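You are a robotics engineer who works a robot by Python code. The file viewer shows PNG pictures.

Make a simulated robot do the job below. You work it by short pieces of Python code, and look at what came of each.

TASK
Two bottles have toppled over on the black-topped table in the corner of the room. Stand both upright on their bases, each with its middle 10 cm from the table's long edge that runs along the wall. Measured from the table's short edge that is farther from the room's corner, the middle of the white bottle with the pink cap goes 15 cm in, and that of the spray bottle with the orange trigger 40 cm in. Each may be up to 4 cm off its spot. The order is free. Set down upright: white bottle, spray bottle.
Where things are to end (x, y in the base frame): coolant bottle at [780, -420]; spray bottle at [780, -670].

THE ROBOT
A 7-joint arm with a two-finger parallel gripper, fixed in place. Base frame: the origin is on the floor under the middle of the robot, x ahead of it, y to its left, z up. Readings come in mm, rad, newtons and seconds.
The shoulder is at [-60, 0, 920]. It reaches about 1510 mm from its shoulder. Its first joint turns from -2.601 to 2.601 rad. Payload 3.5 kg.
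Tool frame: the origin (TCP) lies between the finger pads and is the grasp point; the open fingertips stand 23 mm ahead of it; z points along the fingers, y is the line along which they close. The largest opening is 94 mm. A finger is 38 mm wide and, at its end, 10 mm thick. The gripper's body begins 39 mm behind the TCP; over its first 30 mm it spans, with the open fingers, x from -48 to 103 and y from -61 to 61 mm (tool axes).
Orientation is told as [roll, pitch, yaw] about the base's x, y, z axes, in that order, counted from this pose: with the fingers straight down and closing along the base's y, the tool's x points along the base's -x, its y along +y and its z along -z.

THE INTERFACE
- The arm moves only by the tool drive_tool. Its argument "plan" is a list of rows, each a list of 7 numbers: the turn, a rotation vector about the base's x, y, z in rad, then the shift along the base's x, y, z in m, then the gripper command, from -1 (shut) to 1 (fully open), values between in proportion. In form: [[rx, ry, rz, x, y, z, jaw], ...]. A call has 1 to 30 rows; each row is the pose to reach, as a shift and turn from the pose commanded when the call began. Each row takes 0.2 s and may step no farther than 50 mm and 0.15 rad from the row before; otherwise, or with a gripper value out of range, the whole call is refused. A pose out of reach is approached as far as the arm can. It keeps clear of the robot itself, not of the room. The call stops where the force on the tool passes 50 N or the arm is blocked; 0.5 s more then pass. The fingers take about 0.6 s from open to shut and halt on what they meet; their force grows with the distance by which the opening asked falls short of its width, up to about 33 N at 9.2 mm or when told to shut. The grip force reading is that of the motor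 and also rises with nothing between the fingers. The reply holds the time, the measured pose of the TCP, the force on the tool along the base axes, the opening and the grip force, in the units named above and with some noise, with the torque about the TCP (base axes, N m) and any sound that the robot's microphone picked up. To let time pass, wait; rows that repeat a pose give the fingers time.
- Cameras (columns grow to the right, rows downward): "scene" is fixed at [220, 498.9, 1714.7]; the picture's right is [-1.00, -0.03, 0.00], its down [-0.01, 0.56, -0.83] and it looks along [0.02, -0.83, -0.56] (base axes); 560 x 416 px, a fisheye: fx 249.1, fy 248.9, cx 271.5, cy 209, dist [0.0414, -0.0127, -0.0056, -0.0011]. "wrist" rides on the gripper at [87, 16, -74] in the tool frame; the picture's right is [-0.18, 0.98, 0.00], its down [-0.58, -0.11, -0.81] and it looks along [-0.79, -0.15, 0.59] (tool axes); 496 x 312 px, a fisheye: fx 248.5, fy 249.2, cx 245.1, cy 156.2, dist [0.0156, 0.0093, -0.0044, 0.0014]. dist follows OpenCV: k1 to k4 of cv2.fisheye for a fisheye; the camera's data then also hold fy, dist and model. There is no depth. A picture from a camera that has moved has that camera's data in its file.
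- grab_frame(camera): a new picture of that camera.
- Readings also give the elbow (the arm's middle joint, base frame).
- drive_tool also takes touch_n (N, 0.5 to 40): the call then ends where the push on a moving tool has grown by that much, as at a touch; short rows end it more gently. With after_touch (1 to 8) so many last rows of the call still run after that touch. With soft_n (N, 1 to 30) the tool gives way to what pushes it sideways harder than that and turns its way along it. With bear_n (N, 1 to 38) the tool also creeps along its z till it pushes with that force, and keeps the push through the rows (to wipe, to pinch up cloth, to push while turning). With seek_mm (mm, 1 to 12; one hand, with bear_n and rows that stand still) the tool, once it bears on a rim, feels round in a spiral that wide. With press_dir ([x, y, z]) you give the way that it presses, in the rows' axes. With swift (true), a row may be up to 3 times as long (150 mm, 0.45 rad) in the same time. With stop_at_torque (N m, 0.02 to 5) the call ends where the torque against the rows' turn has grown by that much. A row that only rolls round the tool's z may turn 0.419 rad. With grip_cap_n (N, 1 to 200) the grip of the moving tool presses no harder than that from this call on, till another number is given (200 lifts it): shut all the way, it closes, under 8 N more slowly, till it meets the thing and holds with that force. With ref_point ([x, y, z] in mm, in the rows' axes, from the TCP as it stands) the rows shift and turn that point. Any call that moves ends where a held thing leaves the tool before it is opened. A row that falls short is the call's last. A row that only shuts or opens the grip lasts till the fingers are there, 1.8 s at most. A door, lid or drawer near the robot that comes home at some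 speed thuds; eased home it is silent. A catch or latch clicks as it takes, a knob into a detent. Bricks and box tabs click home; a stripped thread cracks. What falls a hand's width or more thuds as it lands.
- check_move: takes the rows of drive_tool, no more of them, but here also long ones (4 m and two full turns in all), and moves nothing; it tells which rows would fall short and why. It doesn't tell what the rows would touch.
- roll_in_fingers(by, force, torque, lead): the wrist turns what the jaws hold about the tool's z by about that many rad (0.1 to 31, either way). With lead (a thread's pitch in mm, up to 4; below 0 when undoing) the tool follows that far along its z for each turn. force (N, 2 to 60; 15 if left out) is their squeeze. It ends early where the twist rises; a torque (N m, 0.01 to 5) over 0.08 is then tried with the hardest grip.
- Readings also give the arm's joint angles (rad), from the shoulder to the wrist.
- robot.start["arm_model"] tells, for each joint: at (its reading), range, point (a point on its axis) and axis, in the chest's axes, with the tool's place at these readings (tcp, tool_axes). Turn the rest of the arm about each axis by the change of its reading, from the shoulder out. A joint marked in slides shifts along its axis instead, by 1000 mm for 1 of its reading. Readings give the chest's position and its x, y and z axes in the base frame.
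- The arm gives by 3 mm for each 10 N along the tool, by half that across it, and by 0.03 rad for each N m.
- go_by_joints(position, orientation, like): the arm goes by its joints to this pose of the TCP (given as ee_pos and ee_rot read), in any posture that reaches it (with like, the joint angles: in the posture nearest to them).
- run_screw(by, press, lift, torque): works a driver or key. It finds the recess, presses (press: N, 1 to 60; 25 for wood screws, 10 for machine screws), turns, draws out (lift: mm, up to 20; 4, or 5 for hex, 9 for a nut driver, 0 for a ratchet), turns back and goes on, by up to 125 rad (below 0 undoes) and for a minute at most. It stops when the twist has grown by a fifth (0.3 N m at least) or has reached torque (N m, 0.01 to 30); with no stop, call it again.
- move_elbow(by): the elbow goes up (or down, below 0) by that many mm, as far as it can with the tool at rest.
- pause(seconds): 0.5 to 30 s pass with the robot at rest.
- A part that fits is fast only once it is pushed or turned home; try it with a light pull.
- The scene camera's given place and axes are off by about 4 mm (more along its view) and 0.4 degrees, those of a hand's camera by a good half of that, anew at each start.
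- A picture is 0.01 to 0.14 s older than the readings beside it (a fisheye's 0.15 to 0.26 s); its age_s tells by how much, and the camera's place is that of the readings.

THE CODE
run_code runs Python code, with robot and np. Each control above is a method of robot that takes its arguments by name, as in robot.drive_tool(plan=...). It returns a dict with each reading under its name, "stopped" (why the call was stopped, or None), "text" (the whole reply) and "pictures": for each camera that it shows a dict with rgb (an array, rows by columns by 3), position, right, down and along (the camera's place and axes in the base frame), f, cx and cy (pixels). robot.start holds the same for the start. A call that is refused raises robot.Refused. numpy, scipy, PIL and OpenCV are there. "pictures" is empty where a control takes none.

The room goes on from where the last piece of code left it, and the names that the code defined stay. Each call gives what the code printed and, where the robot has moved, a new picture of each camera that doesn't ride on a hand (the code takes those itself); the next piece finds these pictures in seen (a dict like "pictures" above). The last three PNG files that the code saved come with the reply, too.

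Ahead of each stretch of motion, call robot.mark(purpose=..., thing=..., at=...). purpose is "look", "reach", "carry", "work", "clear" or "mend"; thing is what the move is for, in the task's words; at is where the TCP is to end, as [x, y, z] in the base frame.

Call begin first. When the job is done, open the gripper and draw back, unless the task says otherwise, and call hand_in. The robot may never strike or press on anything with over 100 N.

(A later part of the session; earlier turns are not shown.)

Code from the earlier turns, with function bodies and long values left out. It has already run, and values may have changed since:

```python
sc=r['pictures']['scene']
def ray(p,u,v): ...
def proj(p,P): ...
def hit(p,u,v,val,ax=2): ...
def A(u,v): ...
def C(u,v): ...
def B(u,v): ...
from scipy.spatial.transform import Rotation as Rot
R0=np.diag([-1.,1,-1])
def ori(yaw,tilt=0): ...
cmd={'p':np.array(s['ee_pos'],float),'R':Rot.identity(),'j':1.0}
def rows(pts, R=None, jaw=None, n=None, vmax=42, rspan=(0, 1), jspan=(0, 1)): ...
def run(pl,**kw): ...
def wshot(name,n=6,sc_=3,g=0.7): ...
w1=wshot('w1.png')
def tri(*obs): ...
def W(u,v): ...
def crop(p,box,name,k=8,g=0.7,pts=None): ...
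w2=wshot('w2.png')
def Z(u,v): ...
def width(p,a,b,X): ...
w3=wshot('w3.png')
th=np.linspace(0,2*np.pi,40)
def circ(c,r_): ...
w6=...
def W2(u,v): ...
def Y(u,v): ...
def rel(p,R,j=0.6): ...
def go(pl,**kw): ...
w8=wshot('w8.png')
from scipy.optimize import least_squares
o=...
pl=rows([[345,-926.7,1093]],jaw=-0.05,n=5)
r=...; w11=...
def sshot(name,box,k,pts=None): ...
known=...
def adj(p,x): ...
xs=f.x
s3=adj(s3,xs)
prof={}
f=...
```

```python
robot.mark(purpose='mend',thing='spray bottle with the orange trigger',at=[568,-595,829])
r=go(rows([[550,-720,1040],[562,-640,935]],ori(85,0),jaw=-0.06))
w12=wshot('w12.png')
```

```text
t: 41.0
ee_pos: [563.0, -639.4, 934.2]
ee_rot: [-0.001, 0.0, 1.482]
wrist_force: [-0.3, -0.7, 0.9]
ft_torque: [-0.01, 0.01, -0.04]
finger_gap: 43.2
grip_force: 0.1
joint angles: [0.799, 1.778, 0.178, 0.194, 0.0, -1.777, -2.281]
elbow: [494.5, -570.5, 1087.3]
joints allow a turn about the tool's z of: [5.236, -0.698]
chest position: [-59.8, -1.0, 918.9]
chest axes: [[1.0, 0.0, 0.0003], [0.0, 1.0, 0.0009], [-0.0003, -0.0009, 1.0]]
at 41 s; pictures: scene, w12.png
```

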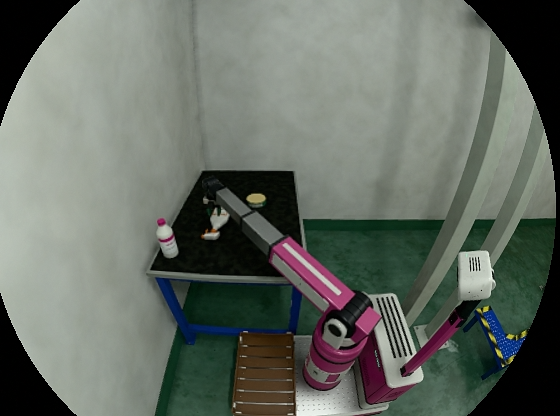

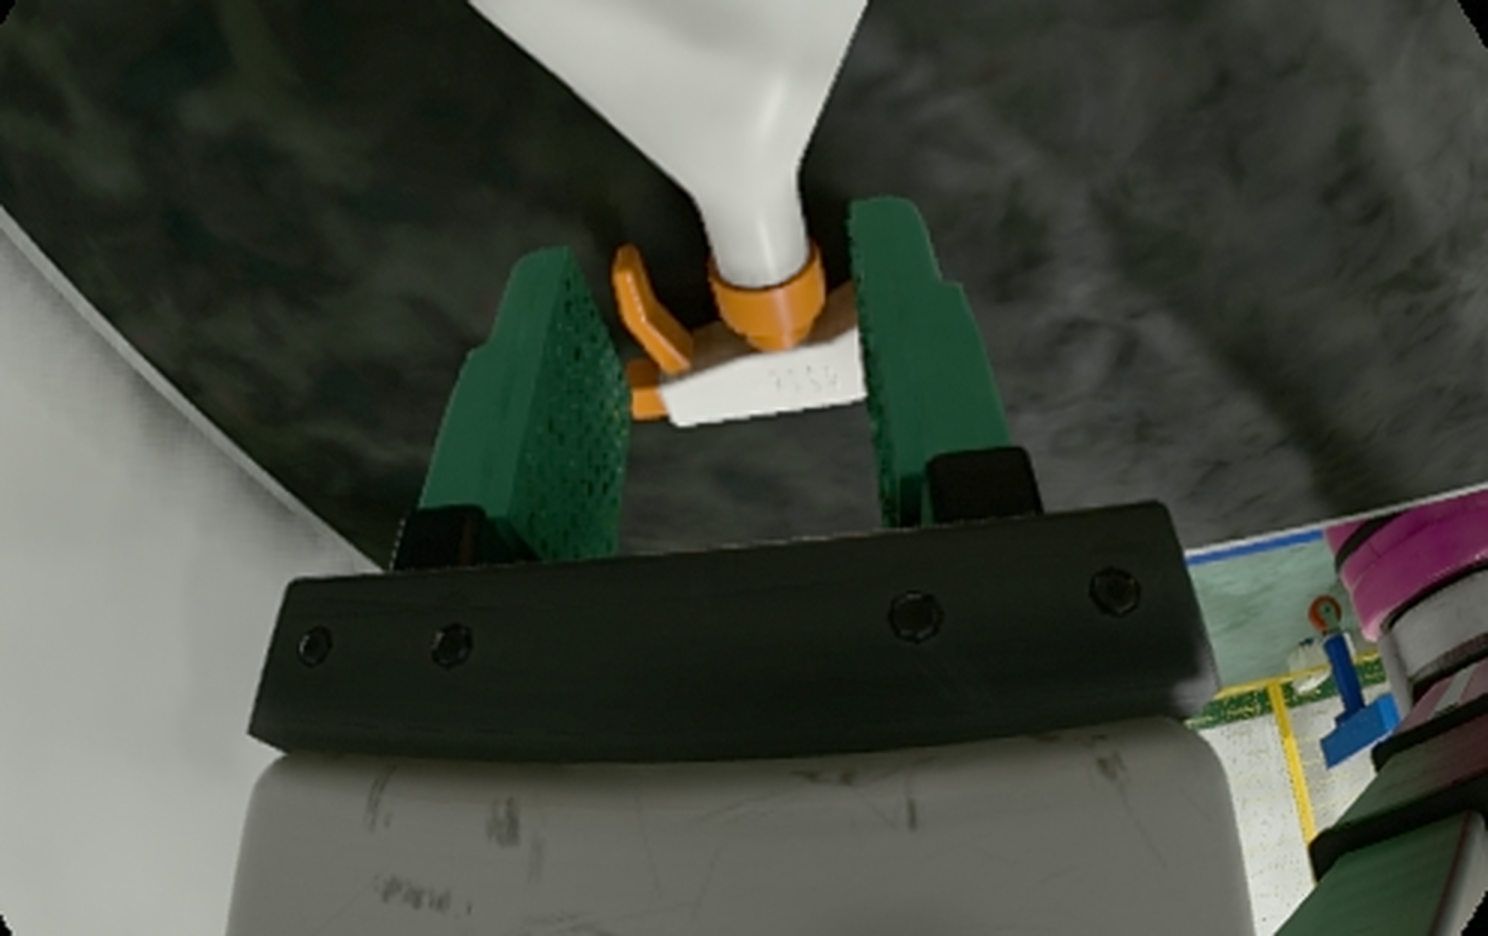

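```python
for z in (817,823):
    print(z)
    for n,(a,b) in dict(sh=((470,2),(866,2)),sh2=((600,115),(828,95)),neck=((702,215),(799,195)),neck2=((712,250),(808,238)),colb=((709,265),(820,247)),colt=((720,315),(827,295))).items():
        a=hit(w12,*W(*a),z);b=hit(w12,*W(*b),z);print(n,a.round(1)[:2],b.round(1)[:2],((a+b)/2).round(1),np.linalg.norm(a-b).round(1))
    print('trig',[hit(w12,*W(*c),z).round(1)[:2] for c in [(633,252),(648,305),(690,350)]])
    print('headtop',[hit(w12,*W(*c),z+12).round(1)[:2] for c in [(675,427),(865,400)]])
crop(w12,(190,40,310,160),'a.png',9)
```

```text
817
sh [ 618.9 -688.5] [ 522.3 -657.6] [ 570.6 -673.   817. ] 101.3
sh2 [ 599.3 -644.5] [ 537.4 -633. ] [ 568.3 -638.8  817. ] 62.9
neck [ 582.4 -603.1] [ 552.4 -602.5] [ 567.4 -602.8  817. ] 30.0
neck2 [ 583.4 -589.4] [ 553.1 -586.1] [ 568.3 -587.8  817. ] 30.5
colb [ 586.1 -583.9] [ 550.2 -581.7] [ 568.2 -582.8  817. ] 36.0
colt [ 588.9 -562. ] [ 551.8 -561.4] [ 570.4 -561.7  817. ] 37.1
trig [array([ 607.7, -595.9]), array([ 611. , -573.3]), array([ 604.1, -548.8])]
headtop [array([ 618.1, -522.9]), array([ 546.4, -519.2])]
823
sh [ 616.3 -689.6] [ 522.8 -659.7] [ 569.5 -674.7  823. ] 98.2
sh2 [ 597.3 -647. ] [ 537.4 -635.9] [ 567.3 -641.5  823. ] 60.9
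neck [ 581. -607.] [ 551.9 -606.4] [ 566.4 -606.7  823. ] 29.1
neck2 [ 582.  -593.7] [ 552.6 -590.5] [ 567.3 -592.1  823. ] 29.5
colb [ 584.6 -588.3] [ 549.8 -586.2] [ 567.2 -587.3  823. ] 34.9
colt [ 587.3 -567.2] [ 551.3 -566.6] [ 569.3 -566.9  823. ] 35.9
trig [array([ 605.5, -599.9]), array([ 608.7, -578. ]), array([ 602. , -554.4])]
headtop [array([ 615.4, -529.7]), array([ 546.1, -526.1])]
at 41 s; pictures: a.png
```

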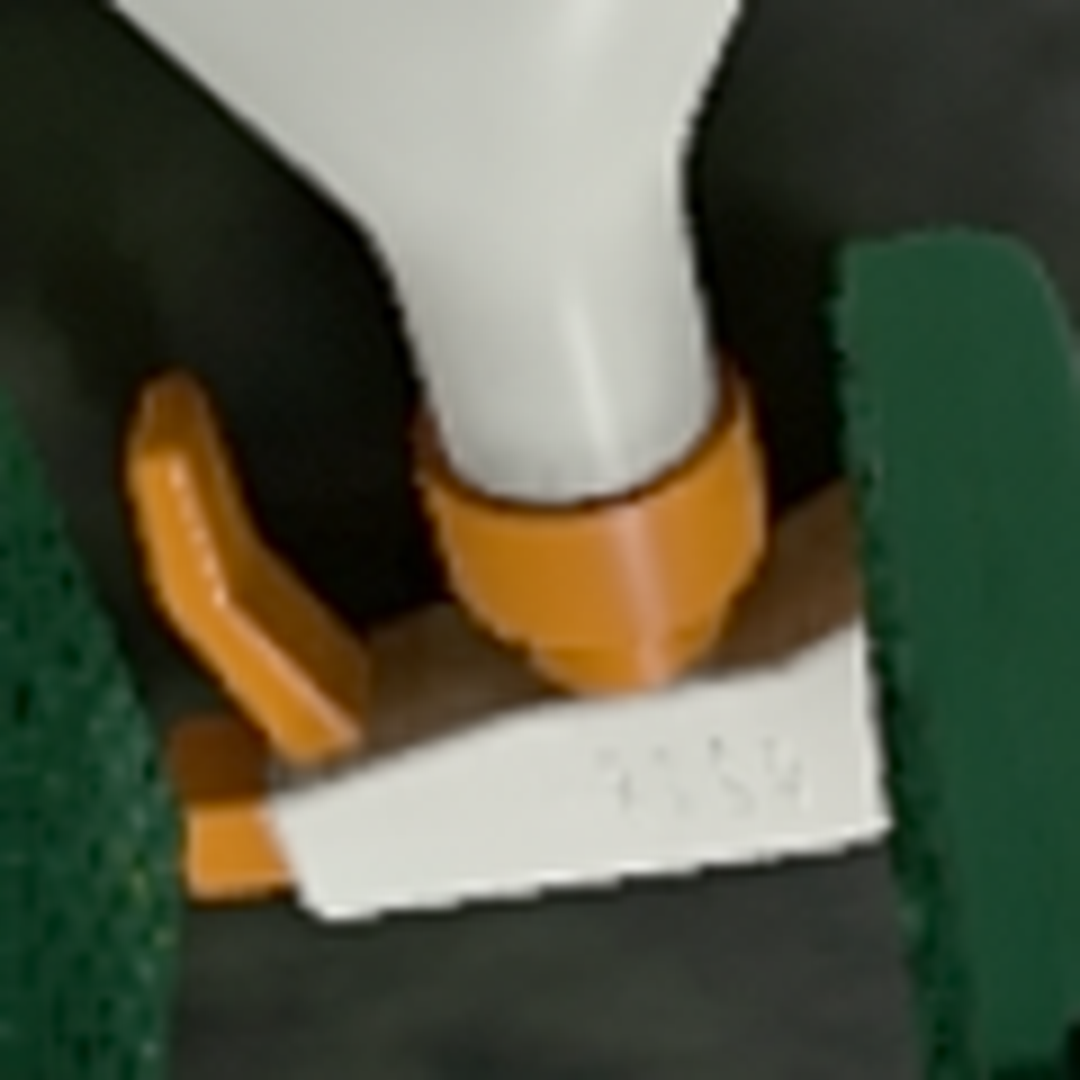

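```python
robot.mark(purpose='mend',thing='spray bottle with the orange trigger',at=[566,-591,832])
r=go(rows([[565,-597,915],[565.5,-592,882]],ori(86.5,0),n=5))
w13=wshot('w13.png')
crop(w13,(170,0,320,130),'a.png',8)
```

```text
t: 42.6
ee_pos: [565.0, -591.0, 882.3]
ee_rot: [-0.002, 0.001, 1.509]
wrist_force: [-1.3, -1.0, -1.0]
ft_torque: [-0.02, -0.03, -0.03]
finger_gap: 43.2
grip_force: 0.1
joint angles: [0.757, 1.726, 0.159, 0.173, 0.002, -1.726, -2.265]
elbow: [491.3, -520.8, 1040.1]
joints allow a turn about the tool's z of: [5.236, -0.698]
chest position: [-59.8, -0.9, 918.9]
chest axes: [[1.0, 0.0, 0.0003], [0.0, 1.0, 0.0008], [-0.0003, -0.0008, 1.0]]
at 43 s; pictures: scene, w13.png, a.png
```

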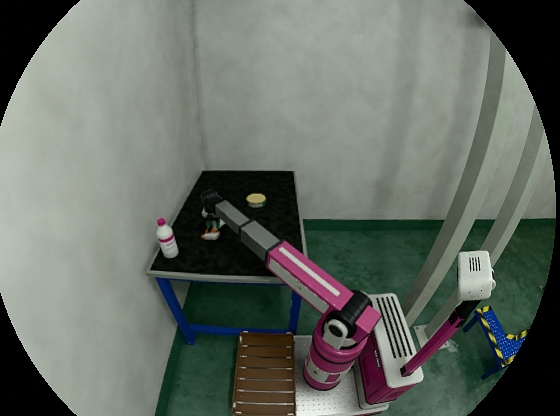

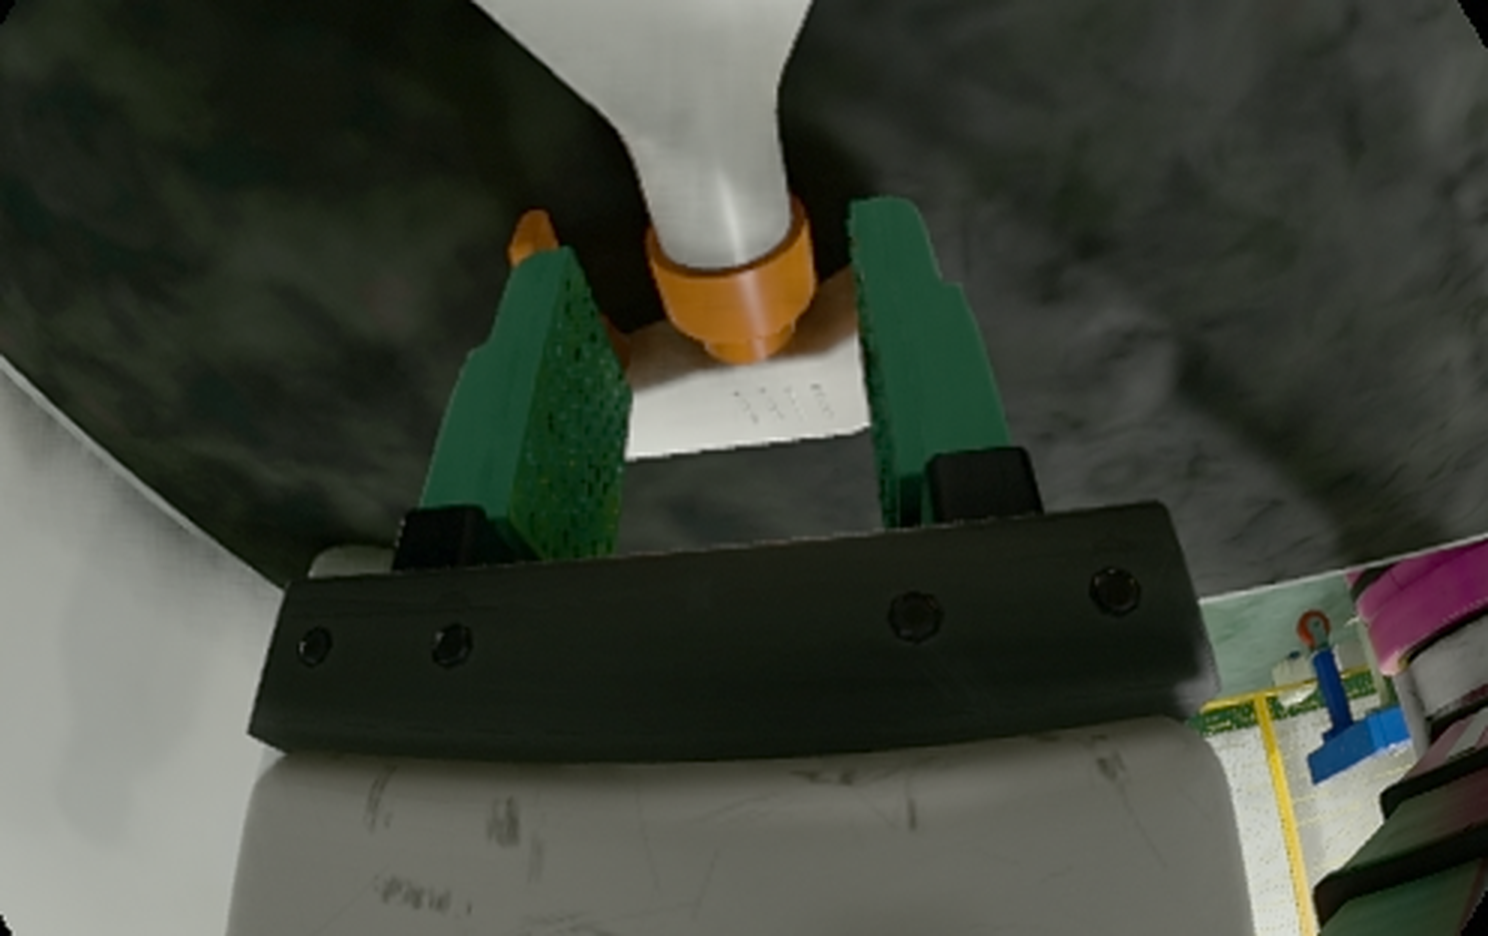

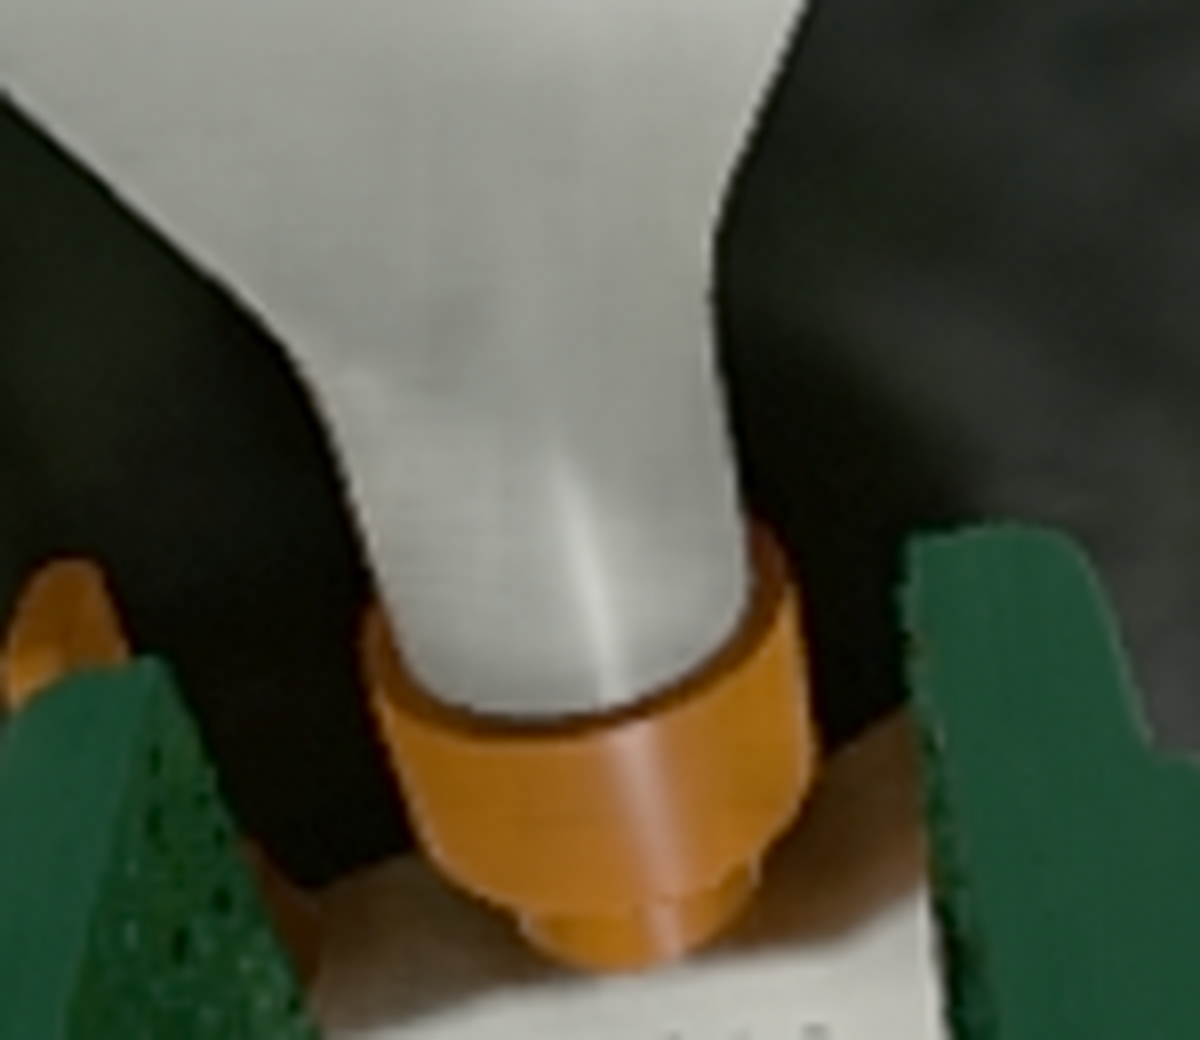

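```python
def P12(u,v): return 190+(u+.5)/9-.5,40+(v+.5)/9-.5
def P13(u,v): return 170+(u+.5)/8-.5,(v+.5)/8-.5
rim=[(w12,P12(*c)) for c in [(415,440),(440,485),(490,507),(560,512),(640,495),(700,460),(735,405)]]+[(w13,P13(*c)) for c in [(364,640),(390,700),(450,733),(530,742),(620,726),(710,685),(770,625),(785,570)]]
rim2=[(w12,P12(*c)) for c in [(460,595),(520,638),(620,650),(720,600),(765,540)]]+[(w13,P13(*c)) for c in [(420,845),(480,895),(600,915),(720,885),(790,820)]]
neck=[(w12,P12(*c)) for c in [(398,300),(425,390),(693,240),(715,350)]]+[(w13,P13(*c)) for c in [(342,475),(378,585),(724,400),(746,520)]]
colS=[(w12,P12(*c)) for c in [(425,495),(445,565),(752,410),(768,500)]]+[(w13,P13(*c)) for c in [(375,705),(405,815),(802,610),(817,740)]]
def res(x):
    c=x[:3];a=np.array([np.cos(x[3]),np.sin(x[3]),0]);out=[]
    for L,off in((rim,0),(rim2,x[6])):
        for p,uv in L:
            d=ray(p,*uv);cc=c+a*off;X=p['position']+d*((cc-p['position'])@a)/(d@a);out.append(np.linalg.norm(X-cc)-x[4])
    for L,rr in((neck,x[5]),(colS,x[4])):
        for p,uv in L:
            n=np.cross(ray(p,*uv),a);out.append(abs((c-p['position'])@n)/np.linalg.norm(n)-rr)
    return out
f=least_squares(res,[566,-590,828,1.51,17,14,20]);print(f.x,np.degrees(f.x[3]),np.std(f.fun))
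for rr in (16.3,17):
    g=least_squares(lambda x:res(x)+[100*(x[4]-rr)],f.x);print(g.x,np.degrees(g.x[3]),np.std(g.fun))
# finger tip corners in the tool frame, to check the camera's mounting
Rt=Rot.from_euler('xyz',r['ee_rot']).as_matrix()@R0;pt=np.array(r['ee_pos'])
for c in [(570,248),(632,395),(851,203)]: print(Rt.T@(hit(w13,*W(*c),pt[2]-23)-pt))
print('collar in tool',Rt.T@(f.x[:3]-pt),Rt.T@(g.x[:3]-pt))
# table edge from several views
E=[(w1,W(1313,5)),(w1,W(1180,320)),(w2,W(1460,5)),(w6,W2(720,2)),(w6,W2(615,67)),(w12,W(2,237)),(w13,W(2,377))]
M=[(w1,W(1296,3)),(w2,W(1452,3)),(w6,W2(680,2)),(w12,W(2,208)),(w13,W(2,355)),(w11,W2(600,119)),(w8,W(900,297))]
for L in (E,M):
    h=least_squares(lambda x:[hit(p,*uv,x[1])[0]-x[0] for p,uv in L],[870,795]);print(h.x,h.fun)
```

```text
[ 566.803 -592.172  828.778    1.503   16.774   14.052   17.982] 86.12159328484381 0.3475458758624236
[ 566.132 -594.801  832.563    1.503   16.3     13.694   17.525] 86.1088196274064 0.3525642799115951
[ 567.124 -590.918  826.972    1.503   17.      14.223   18.2  ] 86.12696222691268 0.3454940523931477
[ 22.402 -22.426  23.067]
[-13.744 -22.678  23.032]
[22.391 22.309 22.978]
collar in tool [ 1.005 -1.765 53.527] [-0.269 -2.004 55.332]
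[869.98  803.556] [-0.222  1.208 -3.347 -0.821  0.768  3.857 -1.442]
[856.382 801.534] [ 0.003  3.446 -0.08   4.779  1.048 -1.7   -7.497]
at 43 s; pictures: none, as the robot has not moved
```

```python
robot.mark(purpose='mend',thing='spray bottle with the orange trigger',at=[567,-590,832])
r=go(rows([[567,-590,870],[567,-590,832]],ori(86.1,0),n=6),touch_n=5)
w14=wshot('w14.png',n=2,sc_=2)
if not r['stopped'] and r['ee_pos'][2]<835:
    r=run([[0,0,0,0,0,0,-1.0]])
    w15=wshot('w15.png',sc_=2)
```

```text
t: 45.0
ee_pos: [566.7, -589.8, 831.2]
ee_rot: [-0.002, -0.001, 1.509]
wrist_force: [0.2, -0.3, 0.9]
ft_torque: [0.0, -0.03, 0.01]
finger_gap: 43.2
grip_force: 0.1
joint angles: [0.754, 1.67, 0.155, 0.169, 0.002, -1.669, -2.262]
elbow: [494.4, -523.2, 997.2]
joints allow a turn about the tool's z of: [5.236, -0.698]
chest position: [-59.8, -0.9, 918.9]
chest axes: [[1.0, 0.0, 0.0003], [0.0, 1.0, 0.0008], [-0.0003, -0.0008, 1.0]]
t: 45.6
ee_pos: [566.4, -590.0, 831.3]
ee_rot: [-0.006, -0.003, 1.504]
wrist_force: [0.2, -0.7, 0.9]
mean force: [0.41, -0.04, 0.94]
ft_torque: [0.01, 0.0, 0.0]
finger_gap: 32.5
grip_force: 33.1
joint angles: [0.756, 1.67, 0.155, 0.169, 0.003, -1.669, -2.258]
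elbow: [494.6, -520.1, 996.9]
joints allow a turn about the tool's z of: [5.236, -0.698]
chest position: [-59.8, -1.0, 918.9]
chest axes: [[1.0, 0.0, 0.0003], [0.0, 1.0, 0.0008], [-0.0003, -0.0008, 1.0]]
at 46 s; pictures: scene, w14.png, w15.png
```

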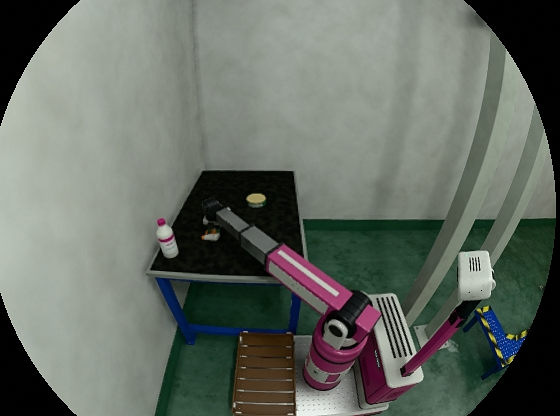

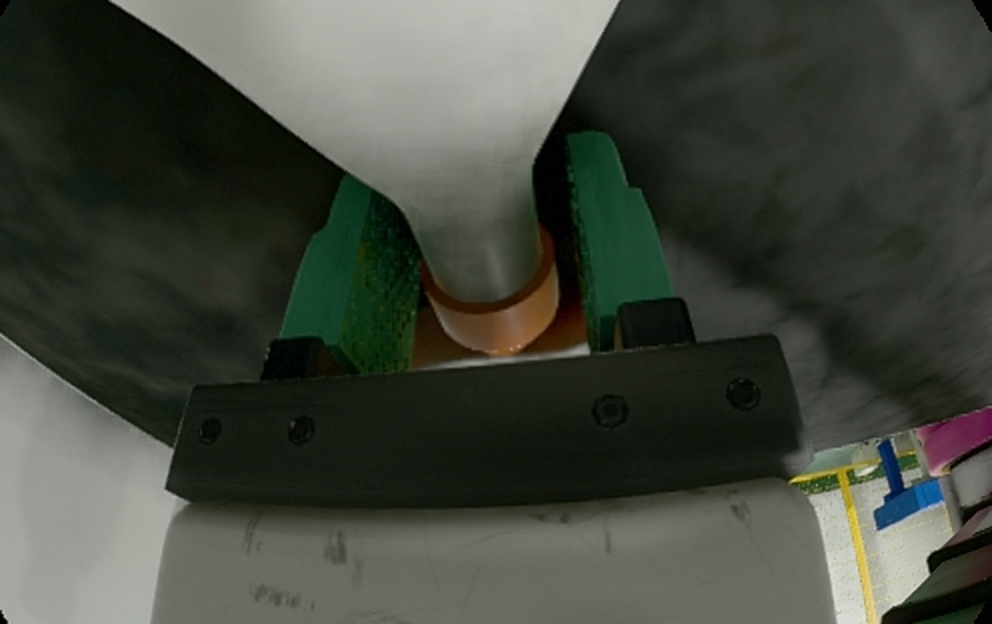

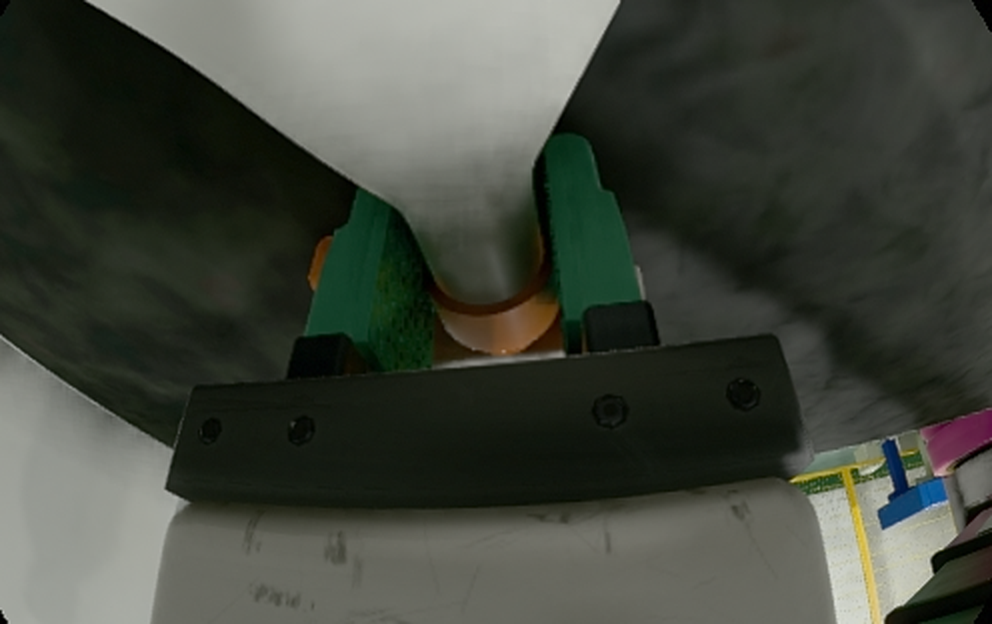

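```python
L_,r_,rho=206.,33.,6.
def off(thd,psi):
    t=np.radians(thd)
    return Rot.from_euler('z',psi,degrees=True).apply([(L_-rho)*np.cos(t)-(r_-rho)*np.sin(t),0,(L_-rho)*np.sin(t)+(r_-rho)*np.cos(t)])
piv=cmd['p']-off(0,86.1)
ss=lambda t:(lambda u:3*u*u-2*u**3)(np.clip(t,0,1))
pl=[]
for i in range(1,29):
    e=ss(i/28);thd=90*e;psi=86.1+(20-86.1)*e
    p=piv+off(thd,psi)+[0,0,14*ss((thd-72)/18)]
    pl.append(rel(p,ori(psi,thd),-1.0))
print(piv,p,robot.check_move(plan=pl+[rel([778,-670,1015],ori(0,90),-1.),rel([778,-670,990],ori(0,90),-1.)])['text'])
robot.mark(purpose='mend',thing='spray bottle with the orange trigger',at=[float(round(x)) for x in p])
r=go(pl)
w16=wshot('w16.png',sc_=2)
s4=sshot('a.png',(130,140,330,300),6)
```

```text
[ 553.397 -789.537  805.   ] [ 528.025 -798.771 1019.   ] every row is in reach
t: 51.5
ee_pos: [527.8, -798.4, 1018.1]
ee_rot: [0.765, -1.566, -0.418]
wrist_force: [-0.6, 0.2, -8.5]
ft_torque: [0.0, 0.04, -0.01]
finger_gap: 32.5
grip_force: 33.0
joint angles: [1.108, 1.677, 0.204, 0.216, 1.553, -1.457, -1.461]
elbow: [323.7, -766.8, 1009.4]
joints allow a turn about the tool's z of: [4.363, -1.396]
chest position: [-59.8, -1.6, 918.8]
chest axes: [[1.0, 0.0, 0.0003], [0.0, 1.0, 0.0015], [-0.0003, -0.0015, 1.0]]
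at 52 s; pictures: scene, w16.png, a.png
```

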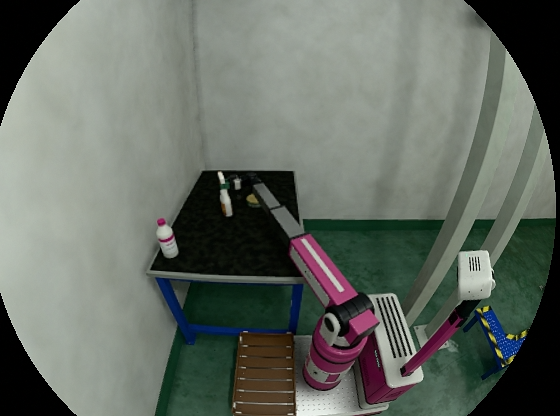

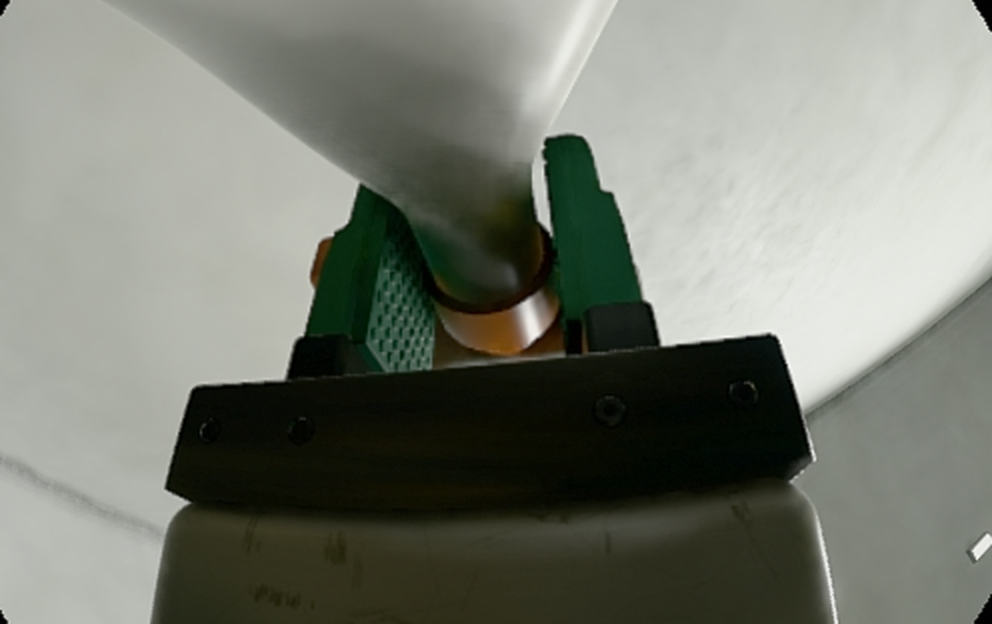

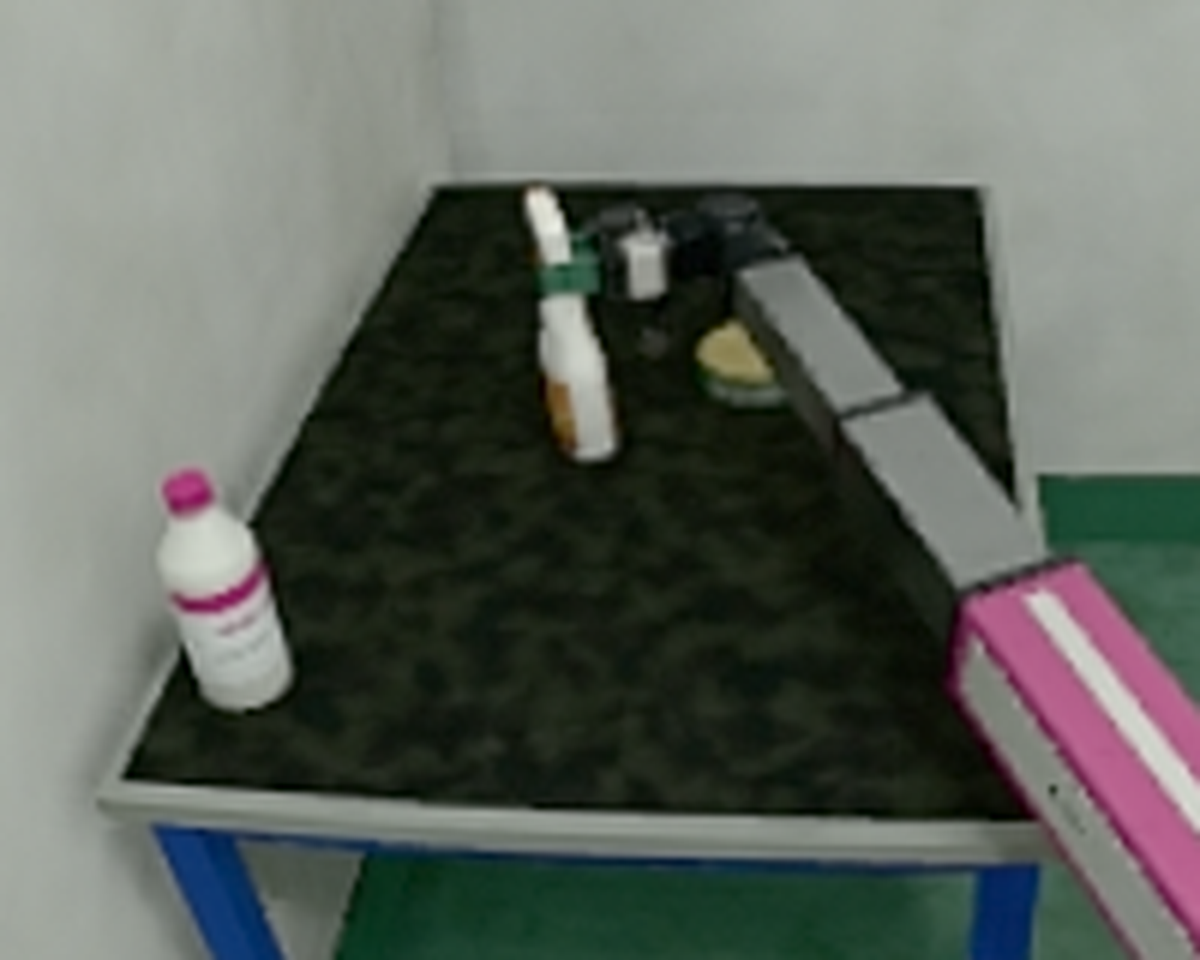

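```python
robot.mark(purpose='carry',thing='spray bottle with the orange trigger',at=[777,-670,1004])
r=go(rows([[600,-760,1030],[740,-690,1030],[777,-670,1018]],ori(0,90),n=18))
w17=wshot('w17.png',n=2,sc_=2)
if not r['stopped'] and r['finger_gap']>30 and r['wrist_force'][2]<-6:
    r=run([[0,0,0,0,0,-0.0012*i,-1.0] for i in range(1,21)],touch_n=4)
s5=sshot('a.png',(130,140,330,300),6)
```

```text
t: 55.6
ee_pos: [777.0, -671.2, 1017.5]
ee_rot: [1.47, -1.565, -1.468]
wrist_force: [0.8, 1.0, -7.5]
ft_torque: [0.01, -0.03, 0.05]
finger_gap: 32.5
grip_force: 33.1
joint angles: [0.789, 1.676, 0.199, 0.211, 1.466, -0.794, -1.419]
elbow: [535.6, -600.4, 1009.6]
joints allow a turn about the tool's z of: [4.363, -1.571]
chest position: [-59.6, -1.3, 918.9]
chest axes: [[1.0, 0.0, 0.0001], [0.0, 1.0, 0.0012], [-0.0001, -0.0012, 1.0]]
t: 57.7
ee_pos: [778.6, -669.2, 1009.6]
ee_rot: [1.432, -1.566, -1.431]
wrist_force: [-0.7, -0.1, -8.3]
ft_torque: [0.0, 0.04, 0.0]
finger_gap: 32.5
grip_force: 32.9
joint angles: [0.787, 1.669, 0.197, 0.209, 1.473, -0.794, -1.429]
elbow: [536.1, -599.4, 1003.4]
joints allow a turn about the tool's z of: [4.363, -1.571]
chest position: [-59.6, -1.3, 918.9]
chest axes: [[1.0, 0.0, 0.0001], [0.0, 1.0, 0.0012], [-0.0001, -0.0012, 1.0]]
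stopped in row 8: the force on the tool changed by as much as was asked; the commanded pose now lies on the row's line, as far along as the tool got
at 58 s; pictures: scene, w17.png, a.png
```

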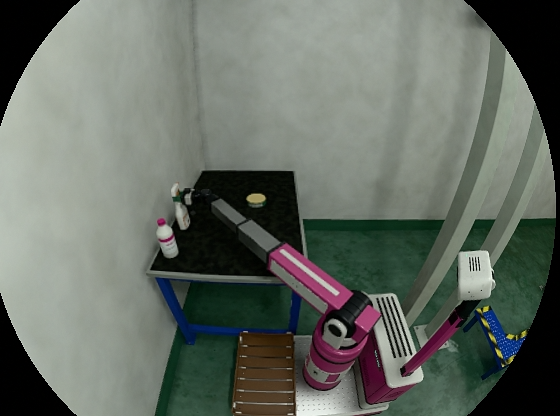

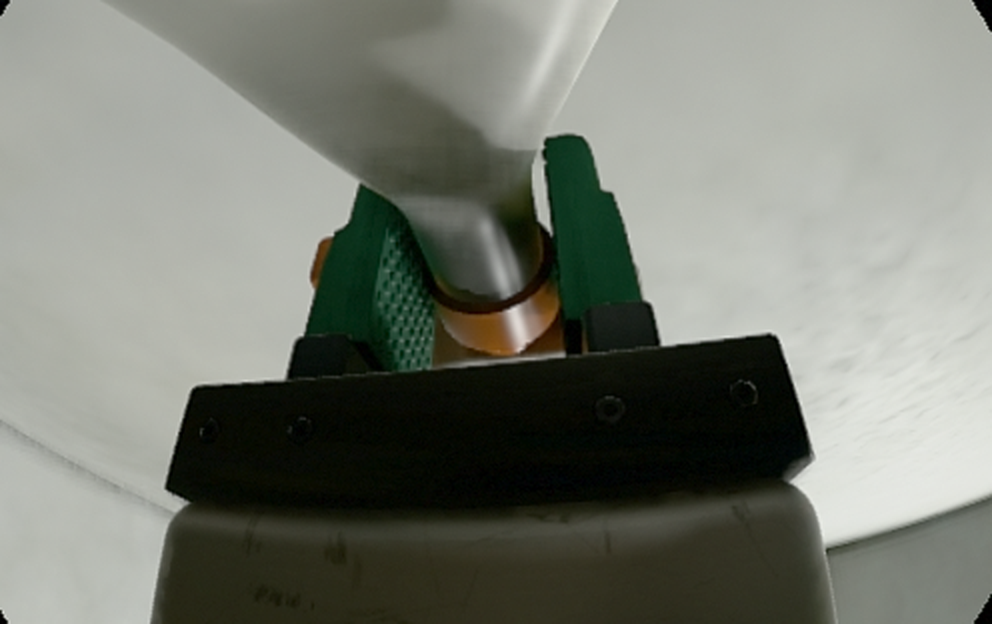

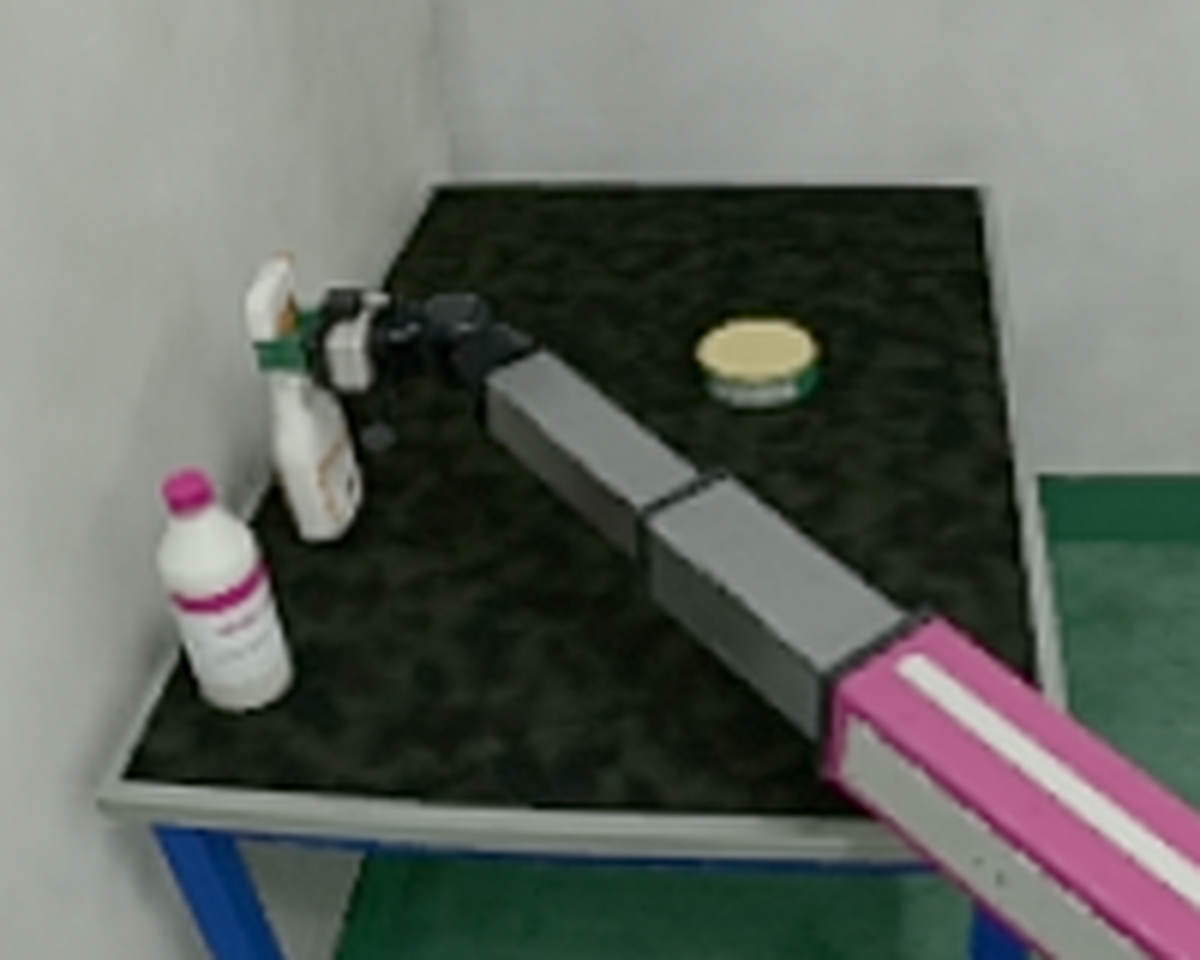

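```python
robot.mark(purpose='carry',thing='spray bottle with the orange trigger',at=[778,-670,1008])
r=run([[0,0,0,0,0,-0.001,-1.0],[0,0,0,0,0,-0.002,-1.0]])
```

```text
t: 58.2
ee_pos: [778.2, -669.2, 1009.6]
ee_rot: [1.839, -1.566, -1.839]
wrist_force: [-0.3, -0.2, -0.9]
ft_torque: [0.0, -0.01, 0.01]
finger_gap: 32.5
grip_force: 33.0
joint angles: [0.789, 1.667, 0.197, 0.209, 1.477, -0.794, -1.433]
elbow: [536.1, -599.4, 1003.4]
joints allow a turn about the tool's z of: [4.363, -1.571]
chest position: [-59.7, -1.1, 918.9]
chest axes: [[1.0, 0.0, 0.0002], [0.0, 1.0, 0.001], [-0.0002, -0.001, 1.0]]
at 58 s; pictures: scene
```

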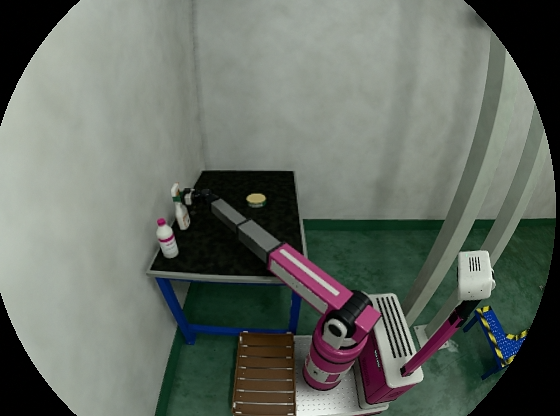

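```python
robot.mark(purpose='clear',thing='spray bottle with the orange trigger',at=[600,-670,1010])
pl=[[0,0,0,0,0,0,-0.06]];cmd['j']=-0.06
pl+=rows([cmd['p']+[-180,0,0]],jaw=1.0,n=10,jspan=(0.5,1))
r=go(pl)
w18=wshot('w18.png',sc_=2)
s6=adj(sshot('a.png',(130,140,330,300),6),xs)
pts=np.vstack([circ([780,-420,797],42),circ([780,-420,1017],20),[[780,-670,z] for z in range(797,1075,10)],[780,-670,797]+np.c_[28*np.cos(th),52*np.sin(th),0*th]])
crop(s6,(140,170,220,270),'b.png',10,pts=pts)
```

```text
t: 61.5
ee_pos: [597.1, -670.1, 1008.6]
ee_rot: [2.079, -1.567, -2.08]
wrist_force: [0.4, -0.5, -0.4]
ft_torque: [0.01, 0.0, -0.01]
finger_gap: 91.6
grip_force: 0.1
joint angles: [0.944, 1.679, 0.14, 0.152, 1.496, -0.948, -1.436]
elbow: [365.3, -590.4, 999.0]
joints allow a turn about the tool's z of: [4.363, -1.571]
chest position: [-59.9, -1.0, 918.9]
chest axes: [[1.0, 0.0, 0.0004], [0.0, 1.0, 0.0009], [-0.0004, -0.0009, 1.0]]
at 61 s; pictures: scene, w18.png, a.png, b.png
```

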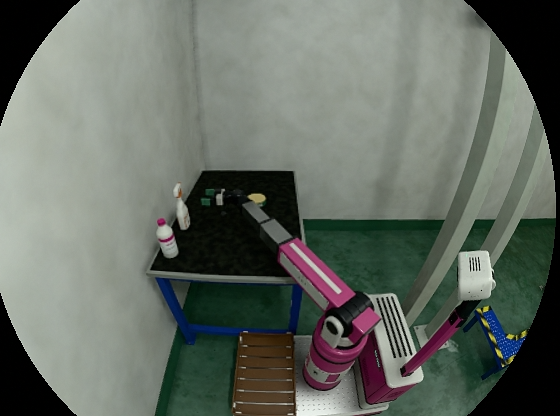

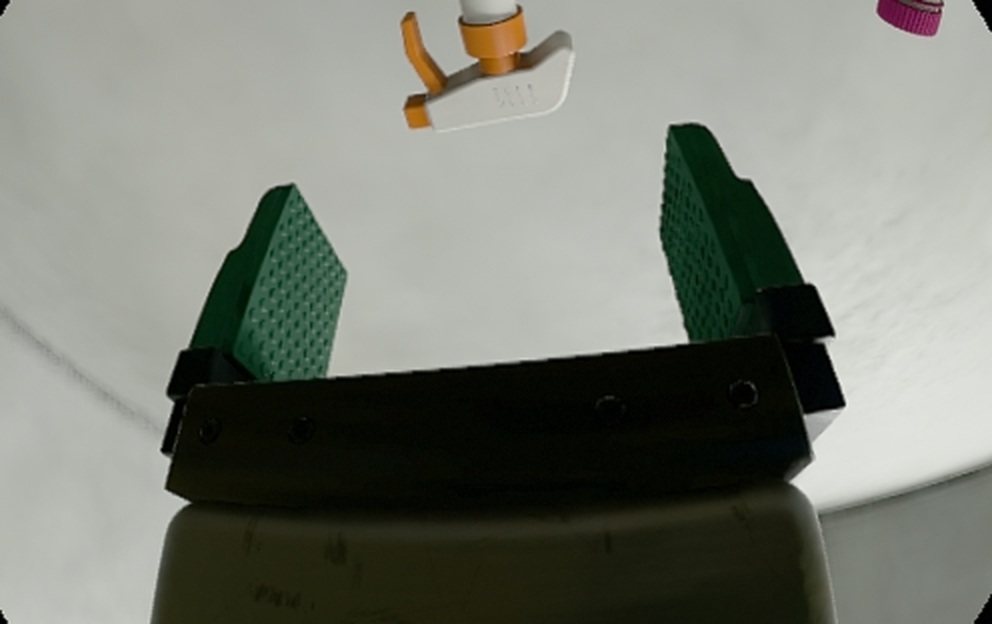

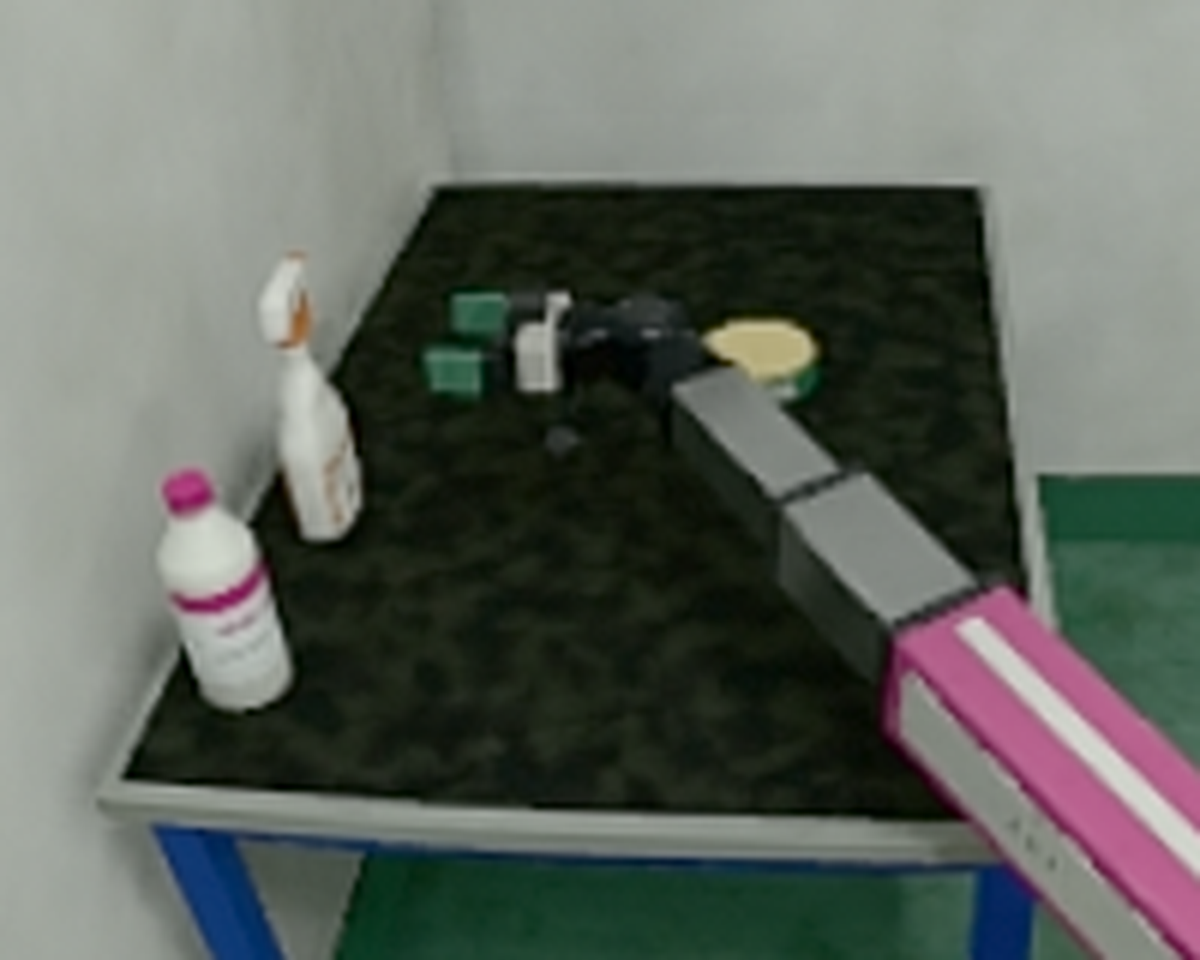

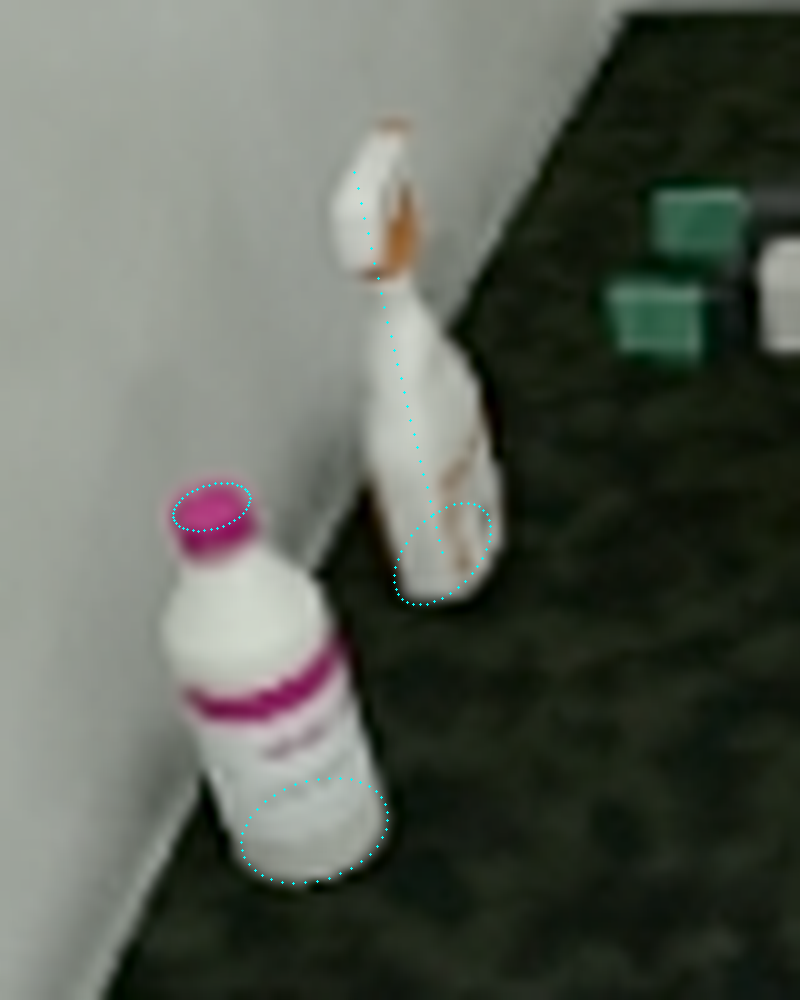

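```python
w19=wshot('w19.png',sc_=2)
s7=adj(sshot('a.png',(130,140,330,300),6),xs)
def orange(p):
    a=p['rgb'];m=(a[...,0]>1.3*a[...,1])&(a[...,1]>1.8*a[...,2])&(a[...,0]>70);v,u=np.nonzero(m);return u.mean(),v.mean()
print(orange(w18),orange(w19))
print('spray collar',tri((w19,W2(493,36)),(s7,A(294,328))))
print('white cap',tri((w19,W2(909,20)),(s7,A(188,490))))
```

```text
(np.float64(231.9170731707317), np.float64(26.935609756097563)) (np.float64(231.9412331406551), np.float64(27.021194605009633))
spray collar (array([ 767.127, -670.786, 1019.092]), [array([ 0.7, -1.4]), array([ 0.1, -0.3])])
white cap (array([ 777.262, -415.609, 1018.972]), [array([ 2.3, -2.2]), array([-0.2, -0.9])])
at 61 s; pictures: w19.png, a.png
```

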